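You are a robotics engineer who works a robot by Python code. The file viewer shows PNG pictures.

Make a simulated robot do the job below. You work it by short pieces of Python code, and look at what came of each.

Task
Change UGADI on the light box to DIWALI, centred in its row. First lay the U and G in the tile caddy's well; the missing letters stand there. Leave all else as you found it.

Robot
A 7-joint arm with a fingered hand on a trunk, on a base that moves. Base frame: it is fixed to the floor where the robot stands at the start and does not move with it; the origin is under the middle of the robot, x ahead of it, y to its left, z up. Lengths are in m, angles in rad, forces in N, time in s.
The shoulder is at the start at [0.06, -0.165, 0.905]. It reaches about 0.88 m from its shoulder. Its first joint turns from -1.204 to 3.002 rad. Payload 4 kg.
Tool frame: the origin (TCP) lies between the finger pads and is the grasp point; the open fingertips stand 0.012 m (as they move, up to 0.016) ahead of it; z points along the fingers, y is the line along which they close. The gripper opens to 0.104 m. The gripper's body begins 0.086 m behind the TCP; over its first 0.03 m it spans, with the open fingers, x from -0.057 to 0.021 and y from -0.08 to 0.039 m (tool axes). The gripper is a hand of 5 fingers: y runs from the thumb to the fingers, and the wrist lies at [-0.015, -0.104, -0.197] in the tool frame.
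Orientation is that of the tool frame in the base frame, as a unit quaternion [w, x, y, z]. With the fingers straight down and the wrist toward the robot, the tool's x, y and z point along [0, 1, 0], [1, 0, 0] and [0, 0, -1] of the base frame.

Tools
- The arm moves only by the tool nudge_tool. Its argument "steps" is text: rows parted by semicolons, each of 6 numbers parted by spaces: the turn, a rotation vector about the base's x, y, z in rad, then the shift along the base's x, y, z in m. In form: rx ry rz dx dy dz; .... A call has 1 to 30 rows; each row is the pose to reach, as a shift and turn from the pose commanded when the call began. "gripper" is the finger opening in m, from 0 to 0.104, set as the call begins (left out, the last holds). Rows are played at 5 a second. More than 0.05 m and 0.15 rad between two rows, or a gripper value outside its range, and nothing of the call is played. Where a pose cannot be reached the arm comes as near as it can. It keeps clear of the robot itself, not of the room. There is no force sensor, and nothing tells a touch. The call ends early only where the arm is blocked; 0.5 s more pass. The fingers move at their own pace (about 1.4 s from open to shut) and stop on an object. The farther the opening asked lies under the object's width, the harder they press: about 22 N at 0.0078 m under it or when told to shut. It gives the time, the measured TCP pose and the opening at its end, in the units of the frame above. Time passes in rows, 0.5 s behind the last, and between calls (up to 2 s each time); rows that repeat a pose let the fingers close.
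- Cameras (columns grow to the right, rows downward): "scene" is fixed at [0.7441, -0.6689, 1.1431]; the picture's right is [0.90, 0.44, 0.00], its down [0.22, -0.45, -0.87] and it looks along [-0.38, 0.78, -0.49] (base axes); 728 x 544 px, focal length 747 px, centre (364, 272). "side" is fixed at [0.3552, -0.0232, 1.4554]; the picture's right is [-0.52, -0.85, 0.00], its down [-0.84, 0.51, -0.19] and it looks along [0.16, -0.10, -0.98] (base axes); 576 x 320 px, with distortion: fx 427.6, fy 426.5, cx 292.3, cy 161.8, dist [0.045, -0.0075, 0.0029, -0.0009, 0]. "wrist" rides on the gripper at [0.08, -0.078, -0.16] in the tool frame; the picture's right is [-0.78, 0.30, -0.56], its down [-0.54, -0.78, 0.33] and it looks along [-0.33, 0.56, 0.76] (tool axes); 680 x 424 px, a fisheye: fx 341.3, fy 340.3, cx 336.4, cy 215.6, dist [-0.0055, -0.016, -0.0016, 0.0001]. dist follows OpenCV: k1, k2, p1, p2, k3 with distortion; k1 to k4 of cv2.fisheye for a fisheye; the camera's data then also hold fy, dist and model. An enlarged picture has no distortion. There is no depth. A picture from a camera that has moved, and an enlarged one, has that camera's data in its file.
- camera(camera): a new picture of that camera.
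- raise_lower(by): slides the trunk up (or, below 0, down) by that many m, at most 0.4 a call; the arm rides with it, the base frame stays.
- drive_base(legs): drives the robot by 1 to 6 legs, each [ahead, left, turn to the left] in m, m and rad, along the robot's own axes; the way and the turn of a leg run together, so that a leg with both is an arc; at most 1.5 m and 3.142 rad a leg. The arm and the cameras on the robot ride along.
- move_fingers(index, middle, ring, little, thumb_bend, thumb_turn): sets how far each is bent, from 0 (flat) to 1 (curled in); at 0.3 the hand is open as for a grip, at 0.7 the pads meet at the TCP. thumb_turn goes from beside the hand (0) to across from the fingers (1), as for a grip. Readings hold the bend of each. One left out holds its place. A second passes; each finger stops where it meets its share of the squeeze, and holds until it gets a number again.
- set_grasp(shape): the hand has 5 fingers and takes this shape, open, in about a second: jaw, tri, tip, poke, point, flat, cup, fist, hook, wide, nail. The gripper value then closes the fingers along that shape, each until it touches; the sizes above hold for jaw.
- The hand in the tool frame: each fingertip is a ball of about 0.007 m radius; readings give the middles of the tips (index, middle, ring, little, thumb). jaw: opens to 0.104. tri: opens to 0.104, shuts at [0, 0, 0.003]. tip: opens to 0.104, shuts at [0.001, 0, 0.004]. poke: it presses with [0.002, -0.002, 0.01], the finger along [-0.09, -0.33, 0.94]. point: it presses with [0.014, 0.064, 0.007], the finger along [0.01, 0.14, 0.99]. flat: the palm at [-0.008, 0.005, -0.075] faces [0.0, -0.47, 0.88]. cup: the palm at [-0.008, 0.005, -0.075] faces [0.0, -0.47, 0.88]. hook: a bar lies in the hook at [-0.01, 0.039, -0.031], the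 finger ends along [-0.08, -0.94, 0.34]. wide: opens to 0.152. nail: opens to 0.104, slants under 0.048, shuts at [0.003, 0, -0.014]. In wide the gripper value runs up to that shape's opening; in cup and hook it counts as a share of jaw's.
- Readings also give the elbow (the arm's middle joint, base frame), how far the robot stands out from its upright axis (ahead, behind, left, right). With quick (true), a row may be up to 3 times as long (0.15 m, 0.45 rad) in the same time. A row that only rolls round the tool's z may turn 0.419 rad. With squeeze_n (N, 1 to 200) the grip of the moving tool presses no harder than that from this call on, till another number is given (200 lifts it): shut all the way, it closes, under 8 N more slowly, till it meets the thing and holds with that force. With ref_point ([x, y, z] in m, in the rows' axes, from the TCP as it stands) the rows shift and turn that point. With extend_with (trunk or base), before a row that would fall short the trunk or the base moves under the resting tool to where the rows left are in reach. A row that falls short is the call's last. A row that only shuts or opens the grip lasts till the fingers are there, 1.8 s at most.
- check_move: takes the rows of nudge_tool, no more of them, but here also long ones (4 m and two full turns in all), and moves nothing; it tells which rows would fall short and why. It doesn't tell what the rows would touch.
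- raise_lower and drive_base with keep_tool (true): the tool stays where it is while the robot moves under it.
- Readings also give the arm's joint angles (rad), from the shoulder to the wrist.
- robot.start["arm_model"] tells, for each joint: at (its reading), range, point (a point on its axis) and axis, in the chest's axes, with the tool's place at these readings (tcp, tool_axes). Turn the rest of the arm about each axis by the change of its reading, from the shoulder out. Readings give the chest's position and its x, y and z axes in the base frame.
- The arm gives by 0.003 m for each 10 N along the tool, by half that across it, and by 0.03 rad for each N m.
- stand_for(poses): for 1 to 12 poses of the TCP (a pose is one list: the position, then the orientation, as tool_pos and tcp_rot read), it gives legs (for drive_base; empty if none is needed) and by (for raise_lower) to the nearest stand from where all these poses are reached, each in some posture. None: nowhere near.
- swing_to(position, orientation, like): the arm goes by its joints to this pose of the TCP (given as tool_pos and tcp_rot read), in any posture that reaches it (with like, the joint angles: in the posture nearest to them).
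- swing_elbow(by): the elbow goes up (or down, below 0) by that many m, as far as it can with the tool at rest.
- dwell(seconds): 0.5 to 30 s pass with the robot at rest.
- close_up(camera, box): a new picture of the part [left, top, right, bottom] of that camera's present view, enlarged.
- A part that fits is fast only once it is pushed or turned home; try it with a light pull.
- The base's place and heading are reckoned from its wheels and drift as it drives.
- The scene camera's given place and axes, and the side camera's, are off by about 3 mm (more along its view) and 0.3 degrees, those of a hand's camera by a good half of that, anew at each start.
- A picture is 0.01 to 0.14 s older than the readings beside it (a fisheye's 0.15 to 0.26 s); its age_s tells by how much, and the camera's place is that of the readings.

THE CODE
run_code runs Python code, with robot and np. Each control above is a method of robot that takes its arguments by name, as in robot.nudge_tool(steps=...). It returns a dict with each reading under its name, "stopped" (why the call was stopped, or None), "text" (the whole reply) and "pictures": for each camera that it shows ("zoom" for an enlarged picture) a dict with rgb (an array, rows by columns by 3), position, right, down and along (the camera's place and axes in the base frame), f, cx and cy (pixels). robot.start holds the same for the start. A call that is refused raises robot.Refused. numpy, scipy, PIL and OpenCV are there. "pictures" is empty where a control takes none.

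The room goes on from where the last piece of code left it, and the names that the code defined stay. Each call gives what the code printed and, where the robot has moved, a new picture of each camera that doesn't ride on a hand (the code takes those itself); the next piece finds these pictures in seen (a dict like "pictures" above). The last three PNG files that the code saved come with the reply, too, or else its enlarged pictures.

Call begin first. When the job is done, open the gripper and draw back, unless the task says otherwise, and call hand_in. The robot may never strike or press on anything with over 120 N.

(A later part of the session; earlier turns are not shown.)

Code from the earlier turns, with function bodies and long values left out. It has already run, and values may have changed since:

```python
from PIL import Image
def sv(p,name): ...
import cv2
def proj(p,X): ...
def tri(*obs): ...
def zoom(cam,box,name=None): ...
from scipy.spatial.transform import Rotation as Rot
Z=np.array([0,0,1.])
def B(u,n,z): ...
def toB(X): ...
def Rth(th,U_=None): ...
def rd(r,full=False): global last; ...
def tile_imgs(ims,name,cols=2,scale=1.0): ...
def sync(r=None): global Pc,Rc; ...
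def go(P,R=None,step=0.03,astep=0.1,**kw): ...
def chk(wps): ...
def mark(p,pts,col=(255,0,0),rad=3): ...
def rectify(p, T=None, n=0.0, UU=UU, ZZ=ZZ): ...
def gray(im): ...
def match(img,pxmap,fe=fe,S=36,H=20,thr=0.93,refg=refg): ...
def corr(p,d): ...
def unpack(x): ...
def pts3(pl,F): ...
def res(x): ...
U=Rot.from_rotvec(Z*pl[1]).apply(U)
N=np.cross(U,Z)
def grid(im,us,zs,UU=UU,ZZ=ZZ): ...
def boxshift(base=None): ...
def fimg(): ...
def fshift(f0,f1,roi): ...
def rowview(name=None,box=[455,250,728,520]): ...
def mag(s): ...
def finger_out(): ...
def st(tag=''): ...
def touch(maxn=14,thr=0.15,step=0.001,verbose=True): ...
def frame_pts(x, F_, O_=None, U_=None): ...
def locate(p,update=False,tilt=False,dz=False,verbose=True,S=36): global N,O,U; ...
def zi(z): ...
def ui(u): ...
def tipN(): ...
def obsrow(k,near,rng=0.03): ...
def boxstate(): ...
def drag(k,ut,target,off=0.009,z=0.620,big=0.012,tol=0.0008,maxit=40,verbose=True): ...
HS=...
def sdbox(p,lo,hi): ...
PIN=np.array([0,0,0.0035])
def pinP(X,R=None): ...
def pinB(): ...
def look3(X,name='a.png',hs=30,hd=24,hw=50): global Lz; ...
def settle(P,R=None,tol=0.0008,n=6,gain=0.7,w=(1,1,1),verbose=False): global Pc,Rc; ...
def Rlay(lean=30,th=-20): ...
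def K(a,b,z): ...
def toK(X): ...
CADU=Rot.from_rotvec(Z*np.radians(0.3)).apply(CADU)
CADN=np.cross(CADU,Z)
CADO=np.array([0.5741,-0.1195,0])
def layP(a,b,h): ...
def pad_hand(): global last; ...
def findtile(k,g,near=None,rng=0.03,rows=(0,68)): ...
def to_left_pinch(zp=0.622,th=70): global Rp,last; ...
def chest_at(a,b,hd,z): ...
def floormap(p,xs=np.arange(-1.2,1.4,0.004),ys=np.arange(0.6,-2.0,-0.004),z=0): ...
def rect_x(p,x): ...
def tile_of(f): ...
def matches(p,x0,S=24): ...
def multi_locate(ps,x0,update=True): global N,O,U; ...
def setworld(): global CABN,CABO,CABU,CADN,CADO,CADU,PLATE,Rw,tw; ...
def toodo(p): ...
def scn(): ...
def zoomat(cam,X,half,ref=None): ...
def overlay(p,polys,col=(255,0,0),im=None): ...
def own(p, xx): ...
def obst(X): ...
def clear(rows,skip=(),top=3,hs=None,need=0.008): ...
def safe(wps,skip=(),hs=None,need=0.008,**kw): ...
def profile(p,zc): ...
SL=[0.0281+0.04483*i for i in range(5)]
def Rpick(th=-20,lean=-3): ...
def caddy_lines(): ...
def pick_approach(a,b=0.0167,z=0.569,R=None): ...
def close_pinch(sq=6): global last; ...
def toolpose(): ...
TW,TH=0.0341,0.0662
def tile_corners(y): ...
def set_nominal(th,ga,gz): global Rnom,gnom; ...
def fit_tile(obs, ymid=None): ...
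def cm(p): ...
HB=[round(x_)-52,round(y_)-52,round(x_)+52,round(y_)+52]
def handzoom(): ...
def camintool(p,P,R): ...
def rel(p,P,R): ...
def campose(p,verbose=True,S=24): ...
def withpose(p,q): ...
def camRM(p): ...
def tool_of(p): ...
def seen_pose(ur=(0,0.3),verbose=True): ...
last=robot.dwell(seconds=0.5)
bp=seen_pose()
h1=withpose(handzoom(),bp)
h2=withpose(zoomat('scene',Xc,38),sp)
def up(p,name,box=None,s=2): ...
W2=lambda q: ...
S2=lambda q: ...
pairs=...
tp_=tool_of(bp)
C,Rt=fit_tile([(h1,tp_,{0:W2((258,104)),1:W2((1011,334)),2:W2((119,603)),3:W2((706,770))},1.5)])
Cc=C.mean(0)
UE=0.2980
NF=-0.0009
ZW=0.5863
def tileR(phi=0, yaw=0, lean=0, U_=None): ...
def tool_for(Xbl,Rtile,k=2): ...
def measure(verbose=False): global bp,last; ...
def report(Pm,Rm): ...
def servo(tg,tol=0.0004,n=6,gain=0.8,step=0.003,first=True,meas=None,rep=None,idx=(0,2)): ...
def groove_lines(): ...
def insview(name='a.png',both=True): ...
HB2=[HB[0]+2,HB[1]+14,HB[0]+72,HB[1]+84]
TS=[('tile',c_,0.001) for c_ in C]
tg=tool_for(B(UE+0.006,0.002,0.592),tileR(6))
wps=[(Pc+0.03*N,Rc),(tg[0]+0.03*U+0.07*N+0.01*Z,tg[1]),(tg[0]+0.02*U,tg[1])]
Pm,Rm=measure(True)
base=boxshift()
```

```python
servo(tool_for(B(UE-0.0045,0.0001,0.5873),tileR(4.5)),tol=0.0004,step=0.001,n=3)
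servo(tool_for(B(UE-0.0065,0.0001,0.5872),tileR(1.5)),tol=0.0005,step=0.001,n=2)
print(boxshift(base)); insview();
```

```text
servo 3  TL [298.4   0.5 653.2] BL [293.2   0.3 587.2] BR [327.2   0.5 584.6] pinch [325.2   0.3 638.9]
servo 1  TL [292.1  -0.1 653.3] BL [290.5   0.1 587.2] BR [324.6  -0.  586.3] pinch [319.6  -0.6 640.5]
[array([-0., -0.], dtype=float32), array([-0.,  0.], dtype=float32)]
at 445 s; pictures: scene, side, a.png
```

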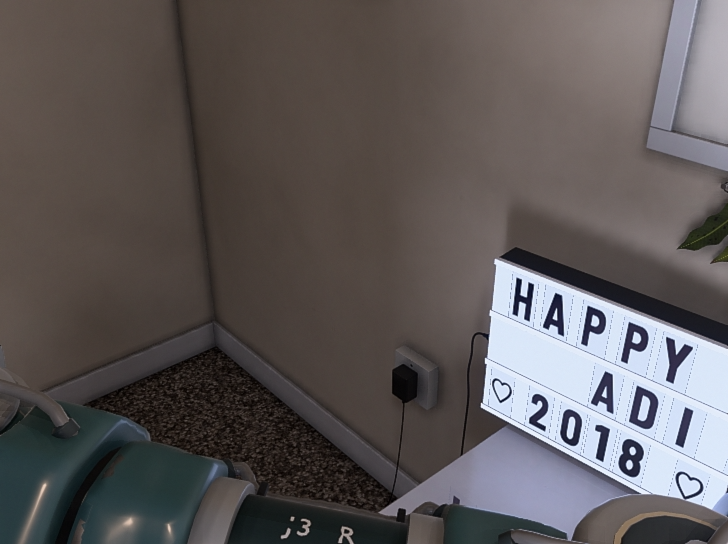

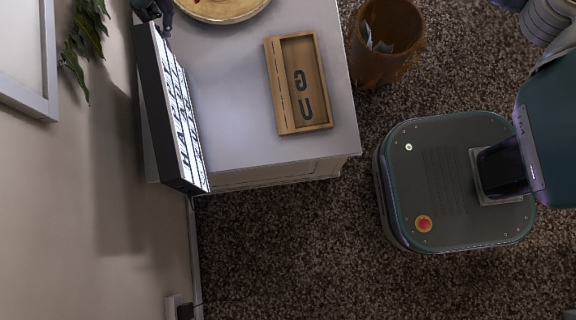

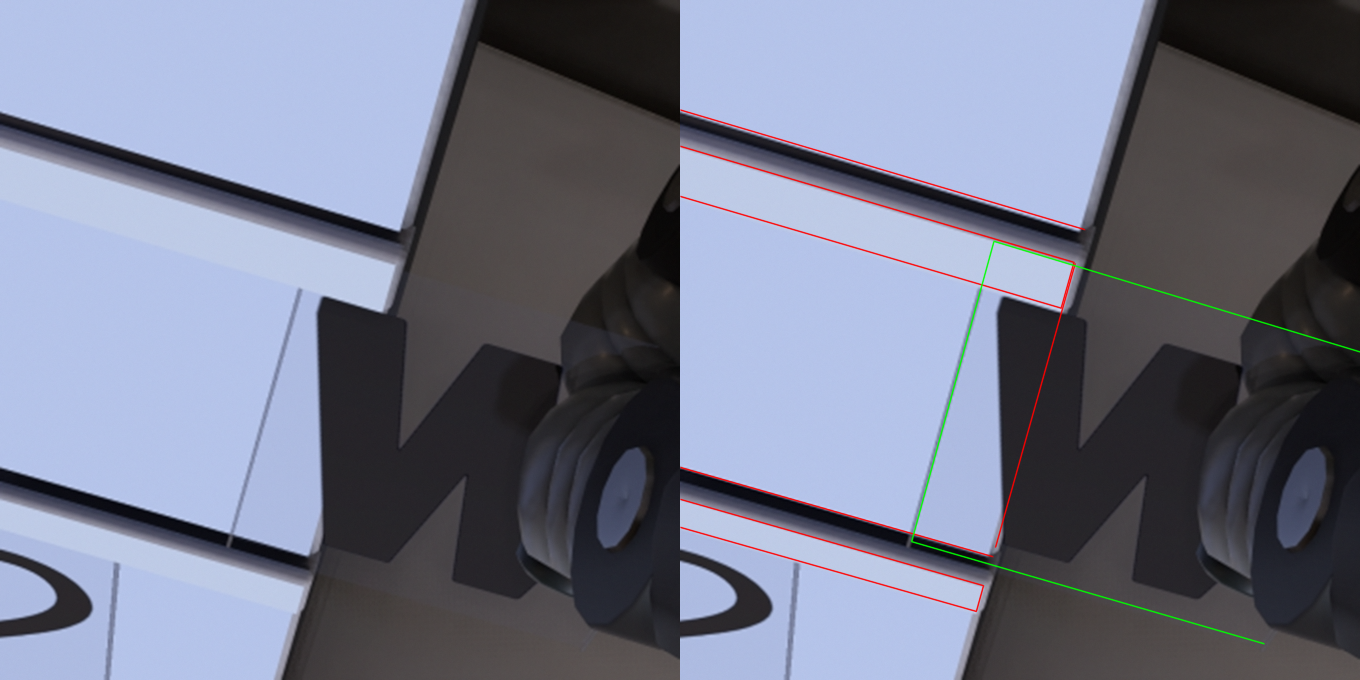

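```python
servo(tool_for(B(UE-0.012,0.0002,0.5871),tileR(0)),tol=0.0006,step=0.0015,n=2)
servo(tool_for(B(UE-0.018,0.0002,0.5871),tileR(0)),tol=0.0006,step=0.0015,n=2)
print(boxshift(base)); insview(); sv(zoomat('side',B(UE+0.005,0,0.64),20),'b.png')
```

```text
servo 1  TL [286.9  -0.1 653.1] BL [286.6  -0.3 586.9] BR [320.7  -0.5 586.8] pinch [314.7  -0.6 640.8]
servo 2  TL [279.5  -0.4 652.8] BL [279.9  -0.4 586.6] BR [314.   -0.3 586.8] pinch [307.4  -0.6 640.8]
[array([-0.,  0.], dtype=float32), array([-0.01,  0.02], dtype=float32)]
at 450 s; pictures: scene, side, a.png, b.png
```

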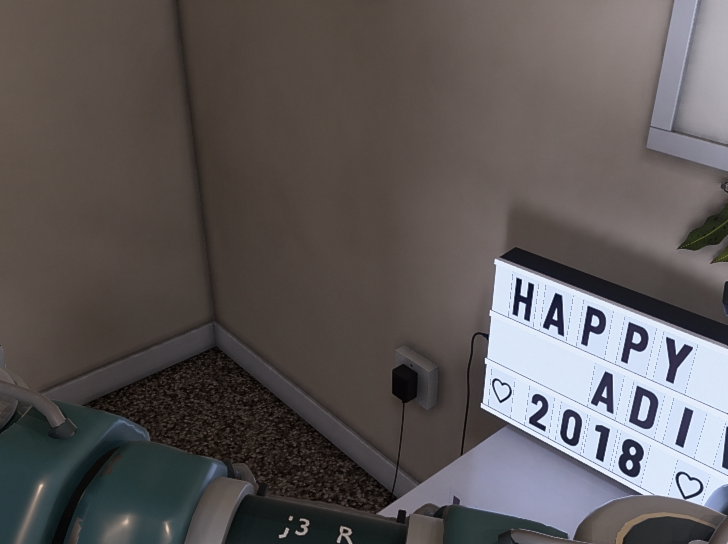

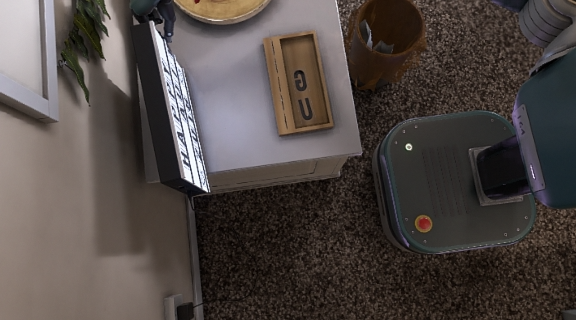

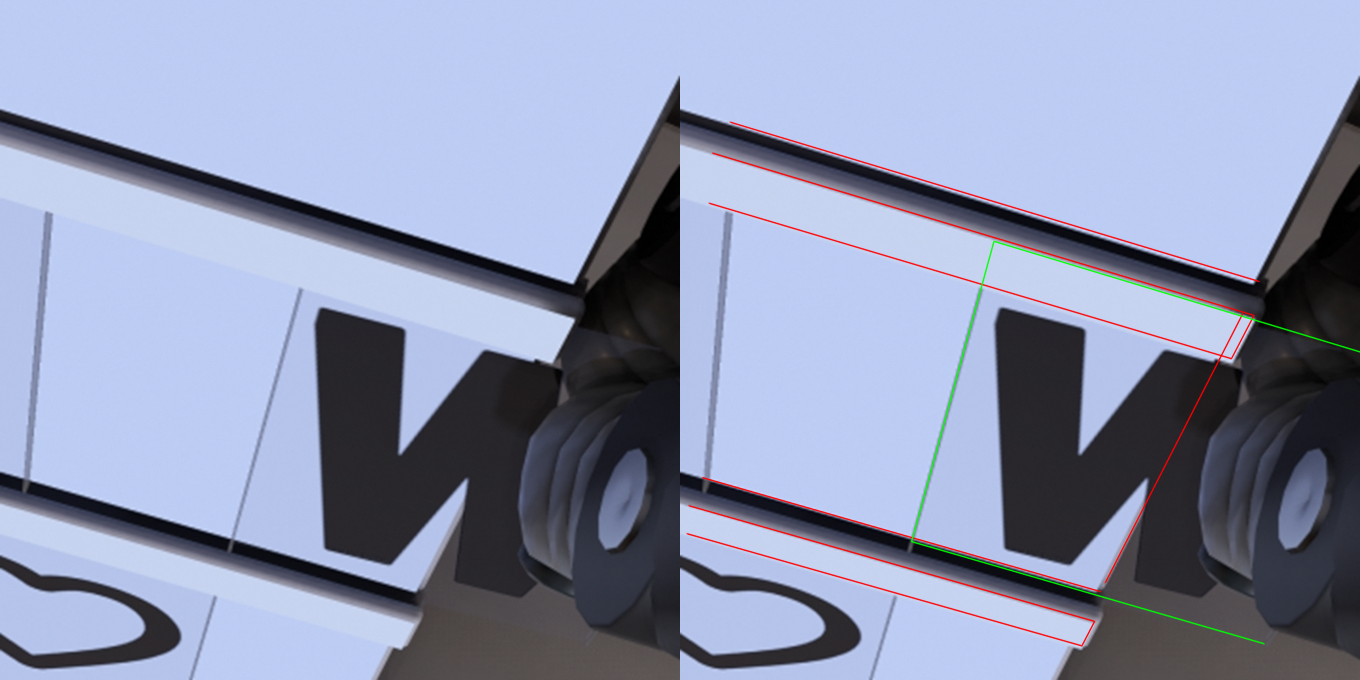

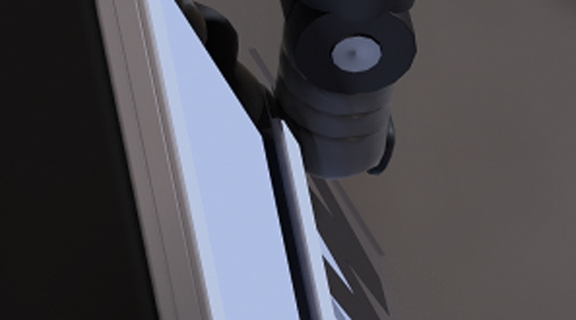

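```python
go(Pc-0.001*U+0.0003*N,step=0.001,quiet=True); Pm,Rm=measure(); report(Pm,Rm); print(boxshift(base))
go(Pc,gripper=0.012,quiet=True); last=robot.dwell(seconds=1.5); print(last['finger_gap'],boxshift(base)); i1=zoom('wrist',HB2)['rgb']
go(Pc+0.024*U,step=0.004,quiet=True); Pm,Rm=measure(); print(boxshift(base)); i2=zoomat('wrist',B(UE,0,0.62),45)['rgb']
tile_imgs([i1,i2],'a.png'); print(last['fingertips'])
```

```text
TL [278.6   0.3 652.9] BL [279.    0.2 586.7] BR [313.1   0.4 586.9] pinch [306.5   0.  640.9]
[array([-0.01,  0.  ], dtype=float32), array([-0.01,  0.02], dtype=float32)]
0.0135 [array([ 0.04, -0.  ], dtype=float32), array([-0.11,  0.1 ], dtype=float32)]
[array([ 0.04, -0.  ], dtype=float32), array([-0.11,  0.09], dtype=float32)]
[[0.0013, 0.013, 0.0035], [-0.0092, -0.0044, -0.0468], [-0.025, -0.0071, -0.0555], [-0.0356, -0.0081, -0.0617], [0.0, -0.0142, 0.0029]]
at 456 s; pictures: scene, side, a.png
```

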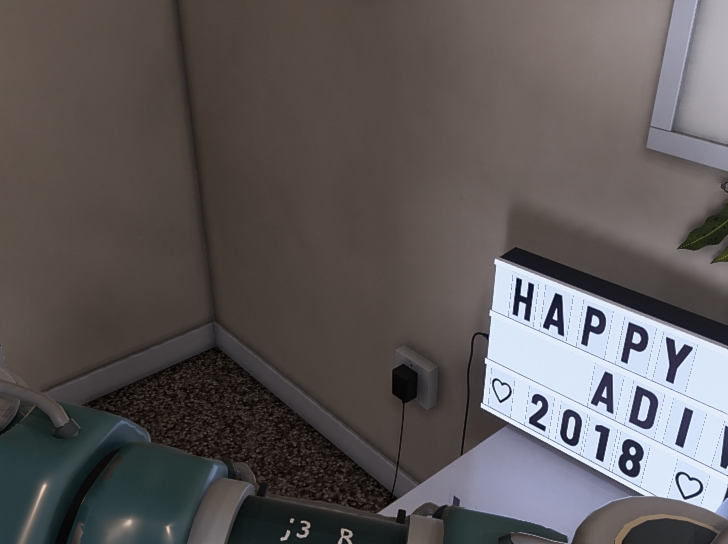

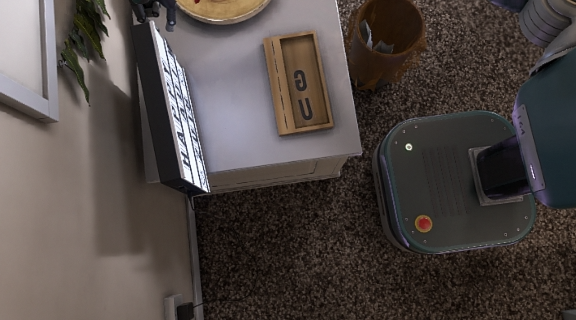

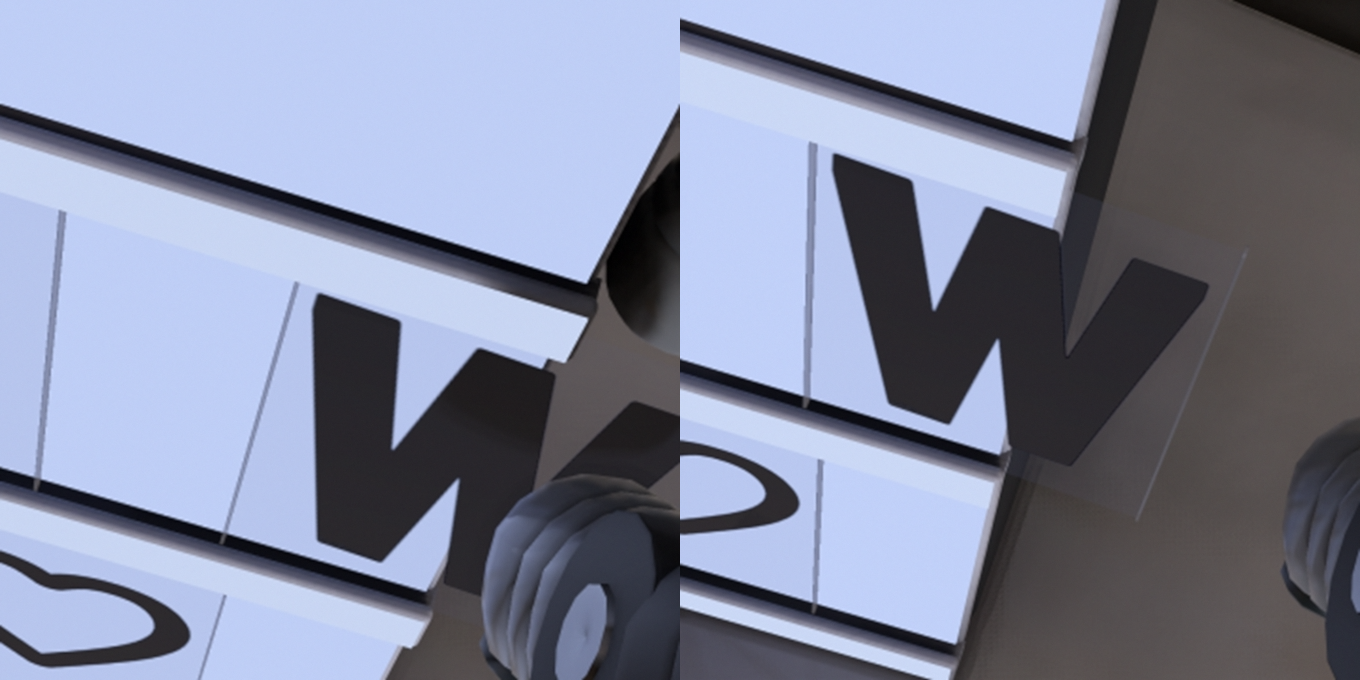

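```python
def push_flush(stop=0.0105):
    it=np.array(last['fingertips'][0]); Pm,Rm=measure(); R=Rth(-24)
    def mv(X,step):
        Pm,Rm=measure(); Pt=X-R@it; go(Pc+Pt-Pm,R@Rm.T@Rc,step=step,quiet=True)
    mv(B(UE+0.030,0.0003,0.618),0.006); mv(B(UE+0.026,0.0003,0.618),0.003)
    mv(B(UE+0.016,0.0003,0.618),0.002); mv(B(UE+stop,0.0003,0.618),0.0015)
    Pm,Rm=measure(); print('tip',toB(Pm+Rm@it),boxshift(base)); i1=zoomat('wrist',B(UE,0,0.62),45)['rgb']
    go(Pc+0.02*U,step=0.005,quiet=True); measure(); i2=zoomat('wrist',B(UE-0.01,0,0.62),45)['rgb']; tile_imgs([i1,i2],'a.png')
push_flush()
```

```text
tip [ 0.3092 -0.      0.6175] [array([0.05, 0.  ], dtype=float32), array([-0.11,  0.1 ], dtype=float32)]
at 465 s; pictures: scene, side, a.png
```

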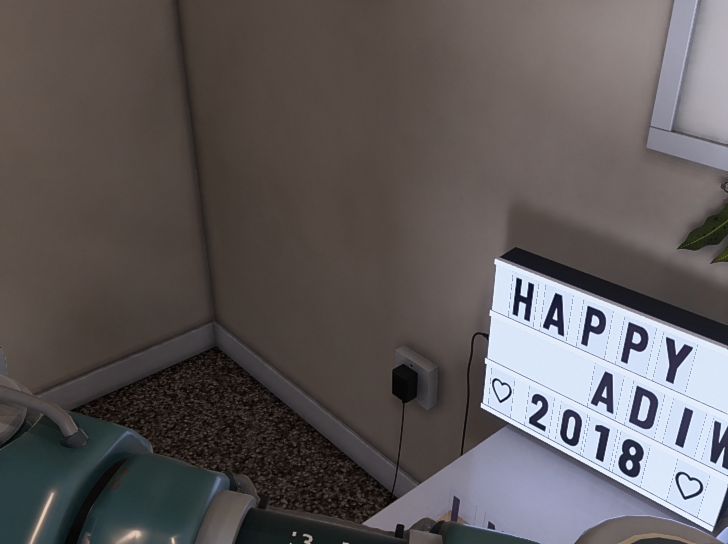

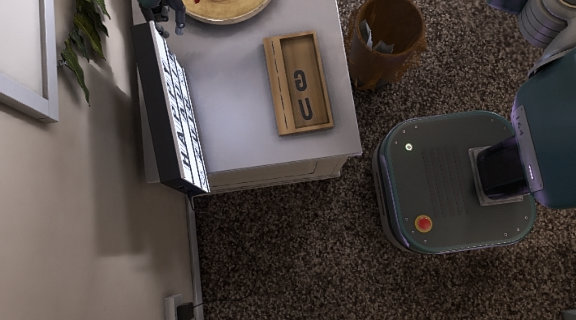

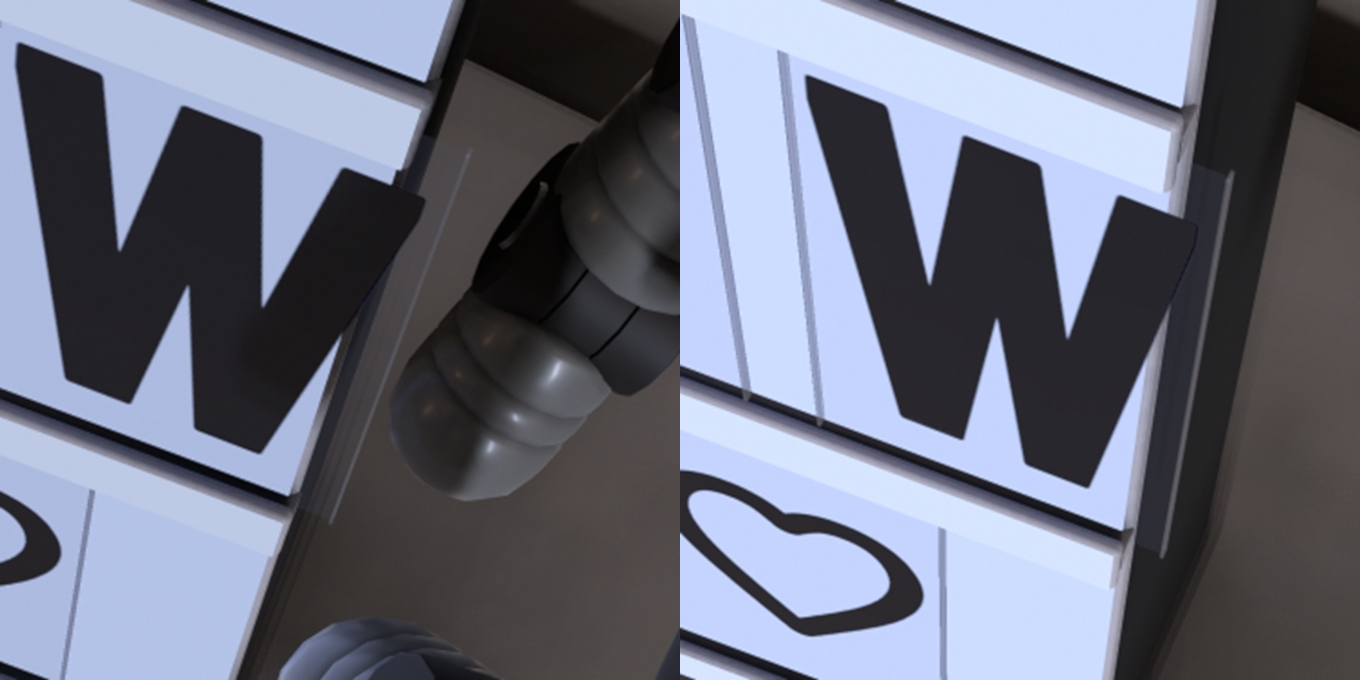

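```python
Rk=Rpick(); sync()
wps=[(Pc+0.07*N+0.03*Z,Rc),(B(0.24,0.16,0.68),Rk),(pinP(K(SL[0]+0.011,0.0172,0.62),Rk),Rk)]
chk(wps); safe(wps,squeeze_n=200); rd(last,True)
pick_approach(SL[0]+0.011)
X=K(SL[0],0.017,0.56); i0=zoomat('wrist',X,50); i1=zoomat('side',X,24); tile_imgs([i0['rgb'],i1['rgb']],'a.png')
```

```text
every row is in reach
fingertips at the last pose, as now bent (base frame): [[0.6, -0.124, 0.619], [0.62, -0.147, 0.664], [0.636, -0.155, 0.666], [0.648, -0.16, 0.669], [0.592, -0.15, 0.621]]
clearance: [(('box', 'iDIP'), 0.029, 0), (('tiles', 'itip'), 0.029, 12), (('tiles', 'ttip'), 0.031, 12)] of 13
t=468.3 B=[0.1235 0.2056 0.6212] err(mm u,n,z)=[-0.5  3.4 -2.1] aerr=0.009 gap=0.0135
t=468.3 pos=[0.5971, -0.1398, 0.6213] B=[0.1235 0.2056 0.6212] gap=0.0135 stopped=None
 bend=[0.65, 0.93, 0.95, 0.96, 0.65, 1.0] tips=[[0.0013, 0.013, 0.0035], [-0.0092, -0.0044, -0.0468], [-0.025, -0.0071, -0.0555], [-0.0356, -0.0081, -0.0617], [0.0, -0.0142, 0.0029]]
 q=[1.353, 1.285, -1.6, 2.182, 1.019, -0.815, 1.166] elbow=[0.7855, -0.5355, 0.8624] base=[0.273, -0.5211, 1.195] chest=[0.2738, -0.5191, 0.8879]
[ 1.1 -1.   0.4]
[-0.2  0.7  0.2]
pinch at [0.0393 0.016  0.5688]
at 473 s; pictures: scene, side, a.png
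```

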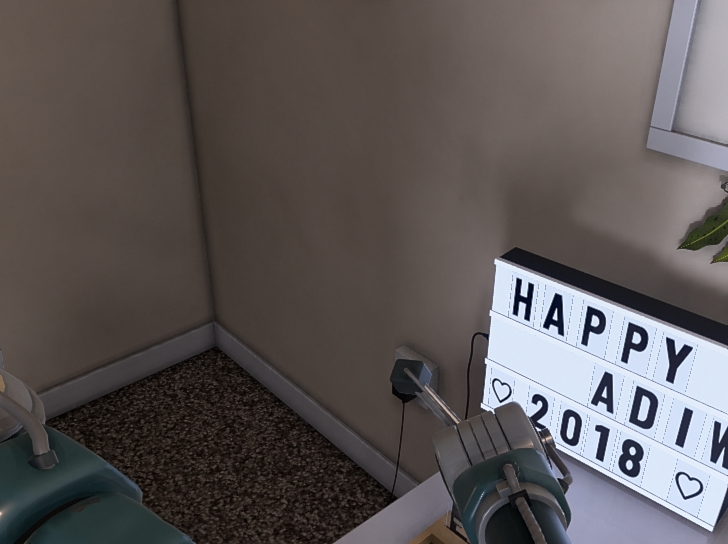

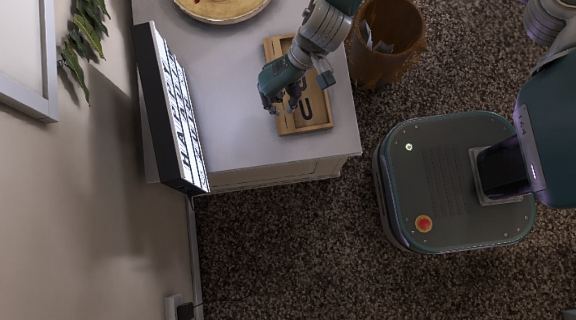

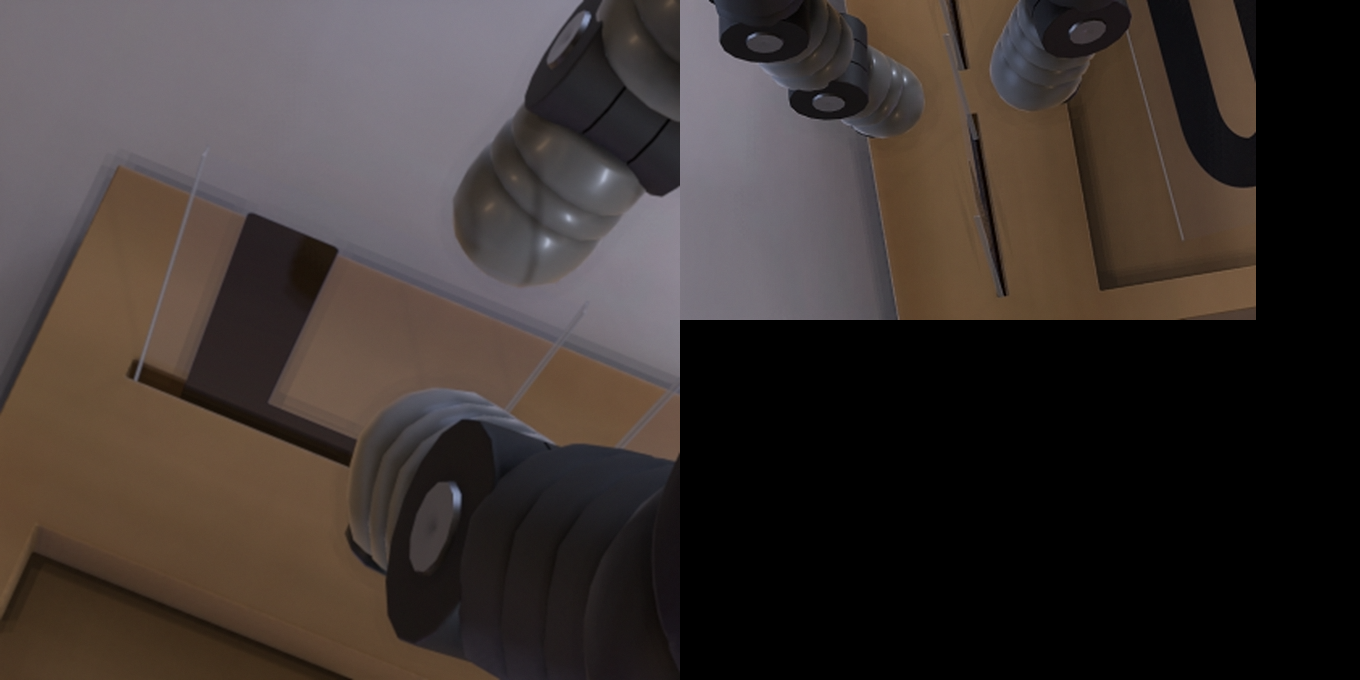

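```python
close_pinch()
go(Pc+0.02*Z-0.001*CADN,step=0.003); go(Pc+0.055*Z,step=0.012); go(Pc+(SL[2]-SL[0])*CADU,step=0.02); last=robot.dwell(seconds=1); print(last['fingertips'][0],last['fingertips'][4])
h1=handzoom(); up(h1,'a.png',(100,180,680,620))
```

```text
[0.0017, 0.0054, 0.0041] [0.0, -0.0072, 0.0029] 0.0001
t=478.3 B=[0.1255 0.2005 0.5931] err(mm u,n,z)=[1.2 0.4 1. ] aerr=0.003 gap=0.0001
t=479.8 B=[0.126  0.1998 0.6471] err(mm u,n,z)=[ 1.7 -0.3 -0. ] aerr=0.004 gap=0.0001
t=481.3 B=[0.2125 0.2085 0.6476] err(mm u,n,z)=[-1.1  1.3  0.5] aerr=0.004 gap=0.0001
[0.0019, 0.0052, 0.004] [0.0018, -0.0057, 0.0032]
at 482 s; pictures: scene, side, a.png
```

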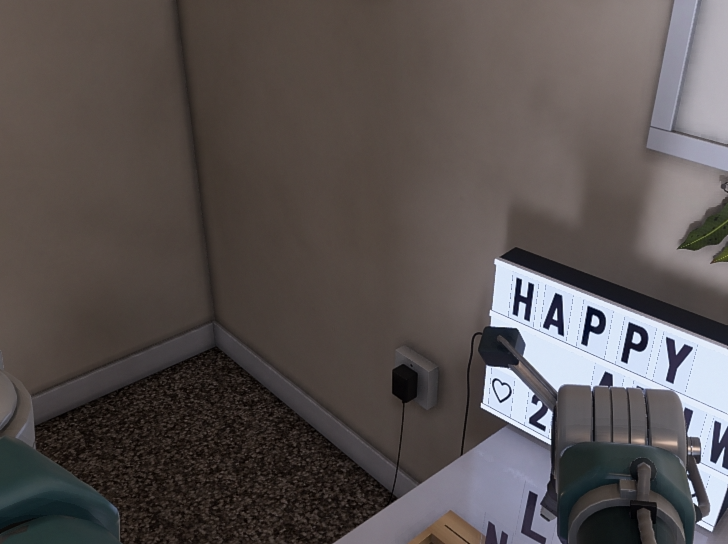

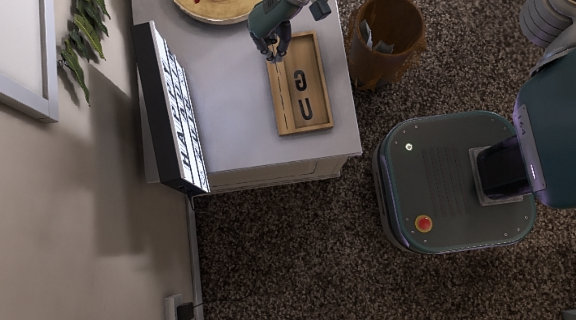

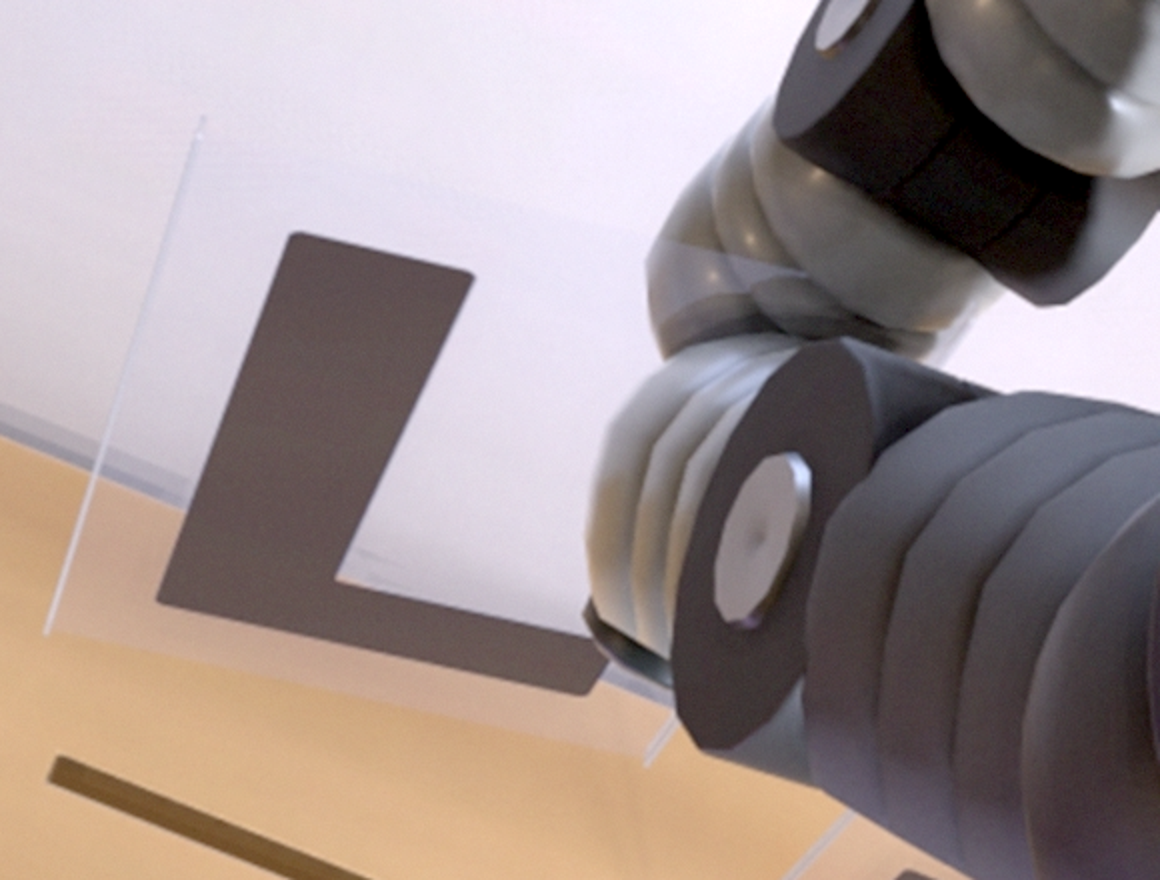

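```python
C,Rt=fit_tile([(h1,tool_of(h1),{0:W2((202,124)),2:W2((49,629)),3:W2((650,760))},1.5),(h1,tool_of(h1),{1:W2((972,320))},8)])
TS=[('tile',c_,0.001) for c_ in C]
ZC=0.5288; BS=0.0195
def find_slot(p,j,arange=(-0.015,0.000)):
    aa=np.arange(SL[j]-0.024,SL[j]+0.024,0.0001); bb=np.arange(BS-0.006,BS+0.006,0.0001)
    g_=np.stack(np.meshgrid(aa,bb),-1).reshape(-1,2); px=(proj(p,CADO+g_[:,:1]*CADU+g_[:,1:]*CADN+ZC*Z)-0.5).reshape(len(bb),len(aa),2).astype(np.float32)
    im=cv2.remap(p['rgb'],px[...,0],px[...,1],cv2.INTER_LINEAR); gr=im[...,0].astype(float)
    cols=(aa>SL[j]+arange[0])&(aa<SL[j]+arange[1]); prof=gr[:,cols].mean(1)
    d=np.gradient(cv2.GaussianBlur(prof[:,None],(0,0),1.5)[:,0]); i1=np.argmax(d[30:])+30; i0=np.argmin(d[i1-28:i1-14])+i1-28
    row=gr[i0+4:i1-3].mean(0); dr=np.gradient(cv2.GaussianBlur(row[:,None],(0,0),1.5)[:,0]); j0=np.argmin(dr[20:100])+20
    return aa[j0]-(SL[j]-0.0181),bb[i1]-0.001-BS,bb[i1]-bb[i0],im
slot_j=2
def meas_slot():
    global last,hs_
    last=robot.dwell(seconds=0.5); h=handzoom(); da,db,wd,im=find_slot(h,slot_j)
    h['position']=h['position']-da*CADU-db*CADN; hs_=h; print(f'  slot off {da*1e3:.1f} {db*1e3:.1f} w {wd*1e3:.1f}',end=''); return tool_of(h)
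def rep_slot(Pm,Rm):
    o=np.array([SL[slot_j],BS,ZC]); print('  BL',np.round((toK(Pm+Rm@C[2])-o)*1e3,1),'BR',np.round((toK(Pm+Rm@C[3])-o)*1e3,1),'TL',np.round((toK(Pm+Rm@C[0])-o)*1e3,1))
def slot_target(h,phi=0,da=0,db=0): return tool_for(K(SL[slot_j]-TW/2+da,BS+db,ZC+h),tileR(phi,U_=CADU))
def slotview(name='a.png'):
    Pm,Rm=tool_of(hs_); s=SL[slot_j]
    im=overlay(hs_,[[K(s-0.0181,BS-0.001,ZC),K(s+0.0181,BS-0.001,ZC),K(s+0.0181,BS+0.001,ZC),K(s-0.0181,BS+0.001,ZC),K(s-0.0181,BS-0.001,ZC)]]); im=overlay(hs_,[[Pm+Rm@C[k] for k in (1,0,2,3)]],(0,255,0),im)
    tile_imgs([hs_['rgb'],im,zoomat('side',K(s,BS,0.55),24)['rgb']],name,3,0.9)
sync(); tg=slot_target(0.062); go(*tg,step=0.01,astep=0.04,quiet=True)
tg=slot_target(0.012); go(*tg,step=0.01,quiet=True)
Pm,Rm=meas_slot(); rep_slot(Pm,Rm); slotview()
```

```text
res [ 0.   0.1  0.3 -0.  -0.3  0.  -0.   0.   0.   0.1 -0.7 -0.  -0.  -0.
  0.4  0.5 -0.2  0.1]
rot about tile (right, back, up) deg [-1.83  0.03  9.73] shift [-1.95 -0.87  0.49] offs [-0.  0.  0. -0. -0. -0.]
  slot off -0.6 0.1 w 2.0  BL [-15.6  -1.8  12.8] BR [18.5 -1.7 12.8] TL [-15.7  -1.7  79. ]
at 485 s; pictures: scene, side, a.png
```

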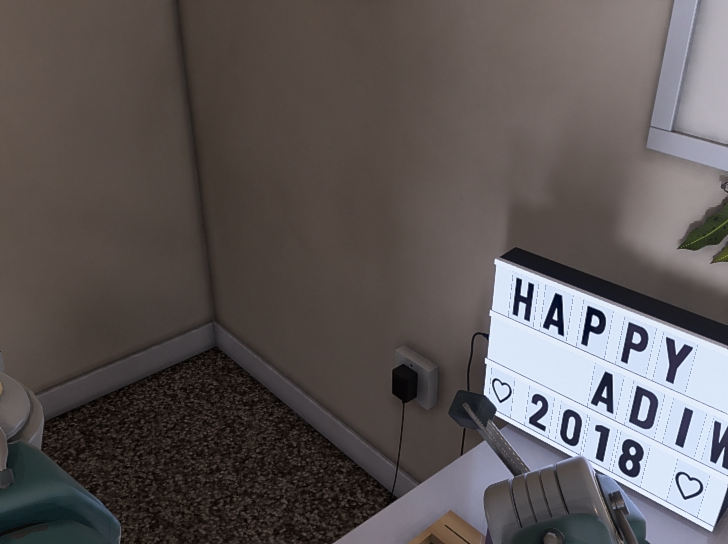

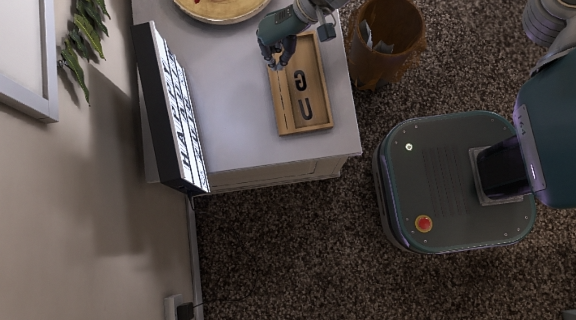

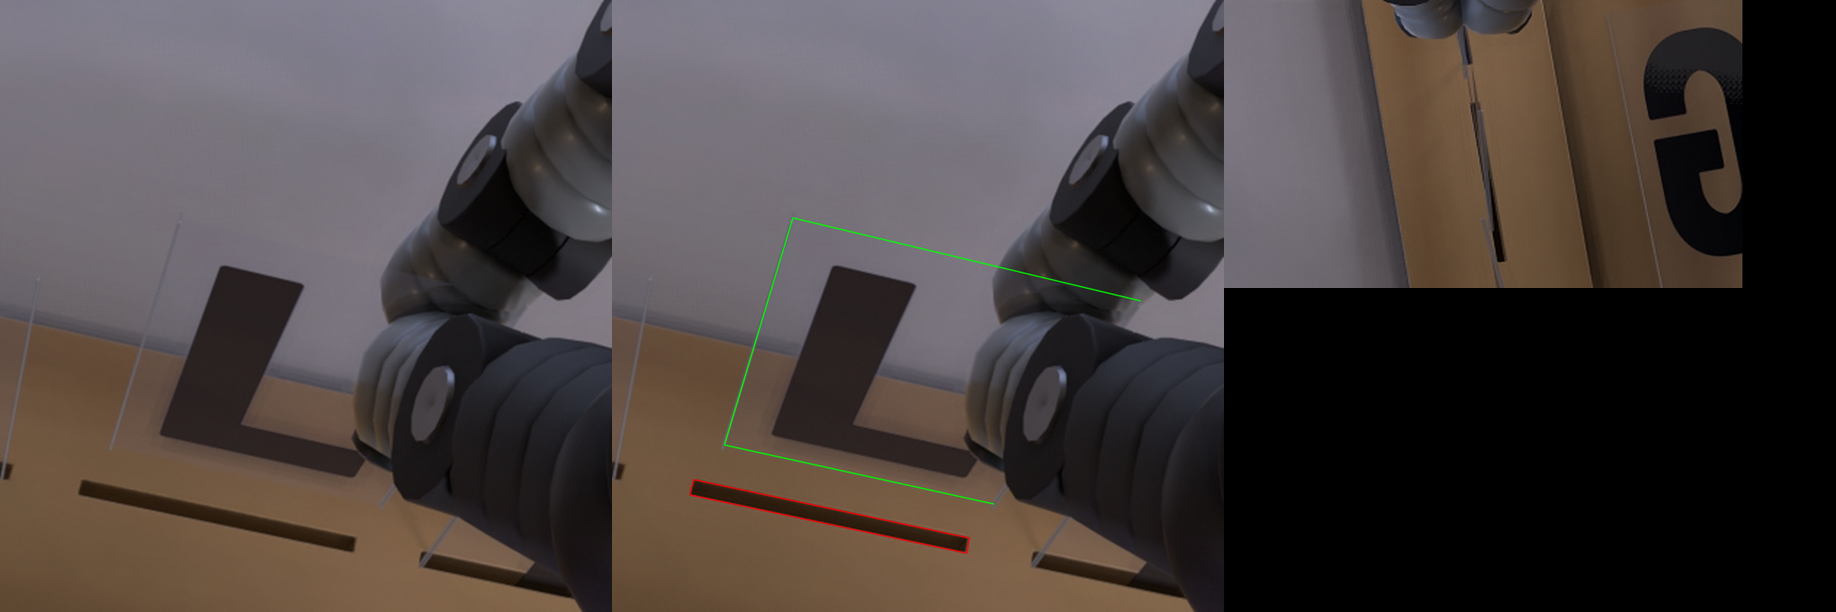

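```python
def servo(tg,tol=0.0004,n=6,gain=0.8,step=0.003,meas=None,rep=None,idx=(0,2),w=(0.4,1,1)):
    Pt,Rt_=tg; meas=meas or measure; rep=rep or report
    for i in range(n+1):
        Pm,Rm=meas(); e=np.array([(Pt+Rt_@C[k])-(Pm+Rm@C[k]) for k in idx]); eb=np.c_[e@U,e@N,e[:,2]]*np.array(w)
        if np.abs(eb).max()<tol or i==n: break
        g_=1.0 if np.abs(eb).max()>0.002 else gain
        rv=Rot.from_matrix(Rt_@Rm.T).as_rotvec()
        go(Pc+g_*(Pt-Pm),Rot.from_rotvec(g_*rv).as_matrix()@Rc,step=step,astep=0.03,quiet=True)
    print('\nservo',i,end=''); rep(Pm,Rm); return Pm,Rm
sk=dict(meas=meas_slot,rep=rep_slot,idx=(2,3),w=(0.8,1,0.4))
servo(slot_target(0.006),tol=0.0006,**sk)
Pm,Rm=servo(slot_target(0.002),tol=0.00035,step=0.002,n=8,**sk); slotview('b.png')
go(Pc-0.006*Z,step=0.0015,quiet=True); last=robot.dwell(seconds=0.5); hs_=handzoom(); slotview()
```

```text
slot off -0.6 0.2 w 2.0  slot off -0.3 -1.2 w 2.0  slot off -0.2 0.1 w 2.0
servo 2  BL [-16.8   0.2   6.5] BR [17.3  0.4  6.5] TL [-16.6   0.1  72.7]
  slot off -0.2 -0.0 w 1.9  slot off 0.2 -0.5 w 2.0  slot off 0.2 -0.5 w 2.0  slot off -1.2 -1.1 w 2.0  slot off -1.1 0.9 w 1.9  slot off 0.2 -0.4 w 2.0  slot off -1.4 0.4 w 2.0  slot off -1.0 -0.7 w 1.9  slot off -1.0 0.3 w 1.9
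servo 8  BL [-17.    0.1   1.4] BR [17.1  0.2  1.4] TL [-17.1   0.2  67.6]
at 499 s; pictures: scene, side, b.png, a.png
```

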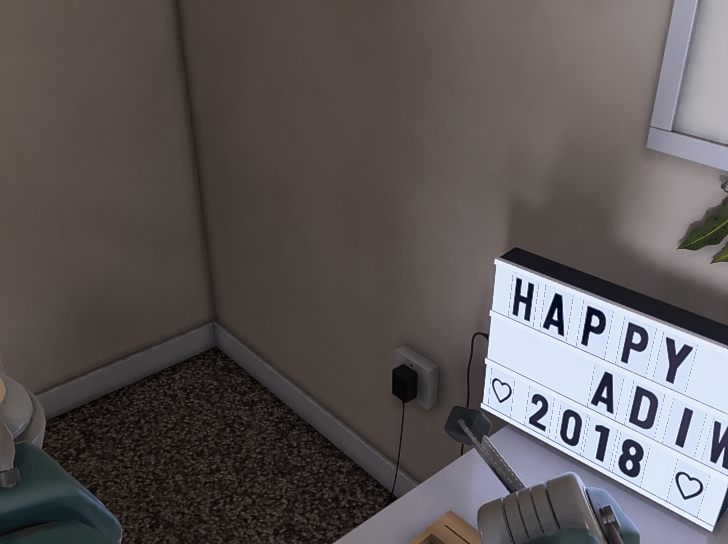

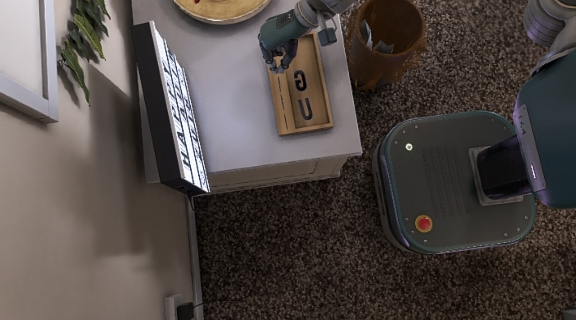

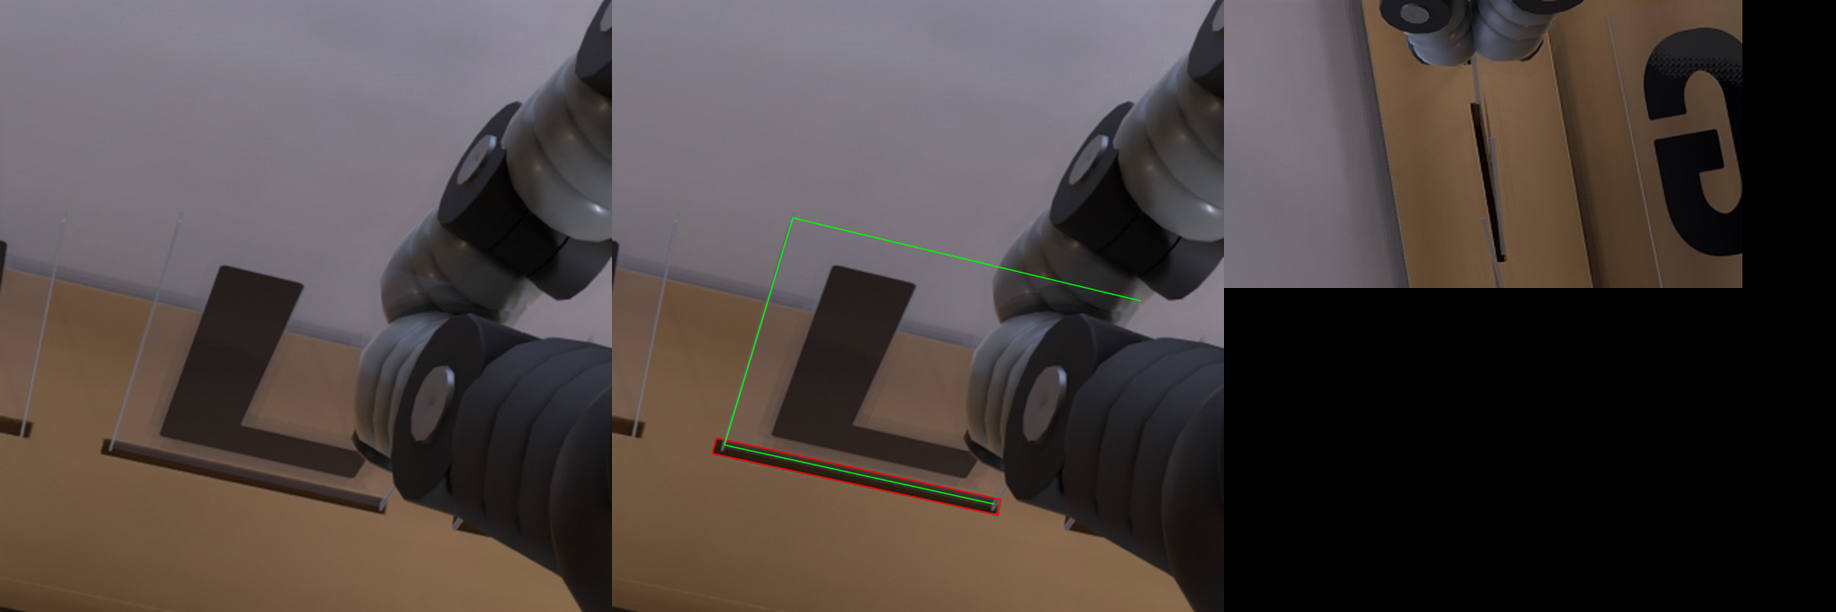

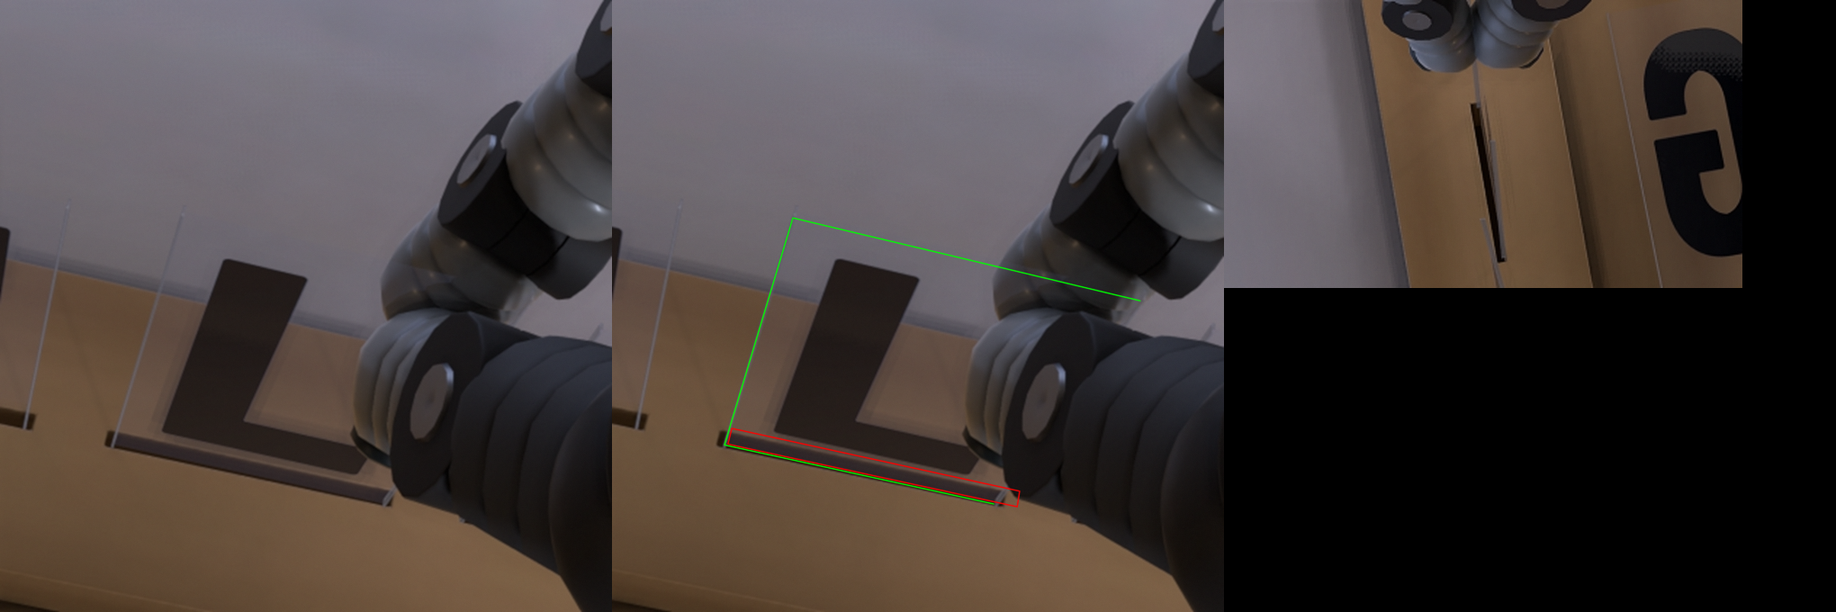

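```python
def slotside(name='b.png'):
    z=zoomat('side',K(SL[slot_j],BS,0.535),14); Image.fromarray((255*(z['rgb']/255.)**0.6).astype(np.uint8)).resize((1152,640),Image.BICUBIC).save(name); return z
z_=slotside('c.png')
go(Pc+0.003*Z,step=0.0015,quiet=True); go(Pc-0.0012*CADN,quiet=True); Pm,Rm=meas_slot(); rep_slot(Pm,Rm); slotview(); z_=slotside()
```

```text
slot off -1.1 0.5 w 2.0  BL [-17.3  -1.7  -1.8] BR [16.8 -1.6 -1.7] TL [-17.4  -1.6  64.4]
at 500 s; pictures: scene, side, c.png, a.png, b.png
```

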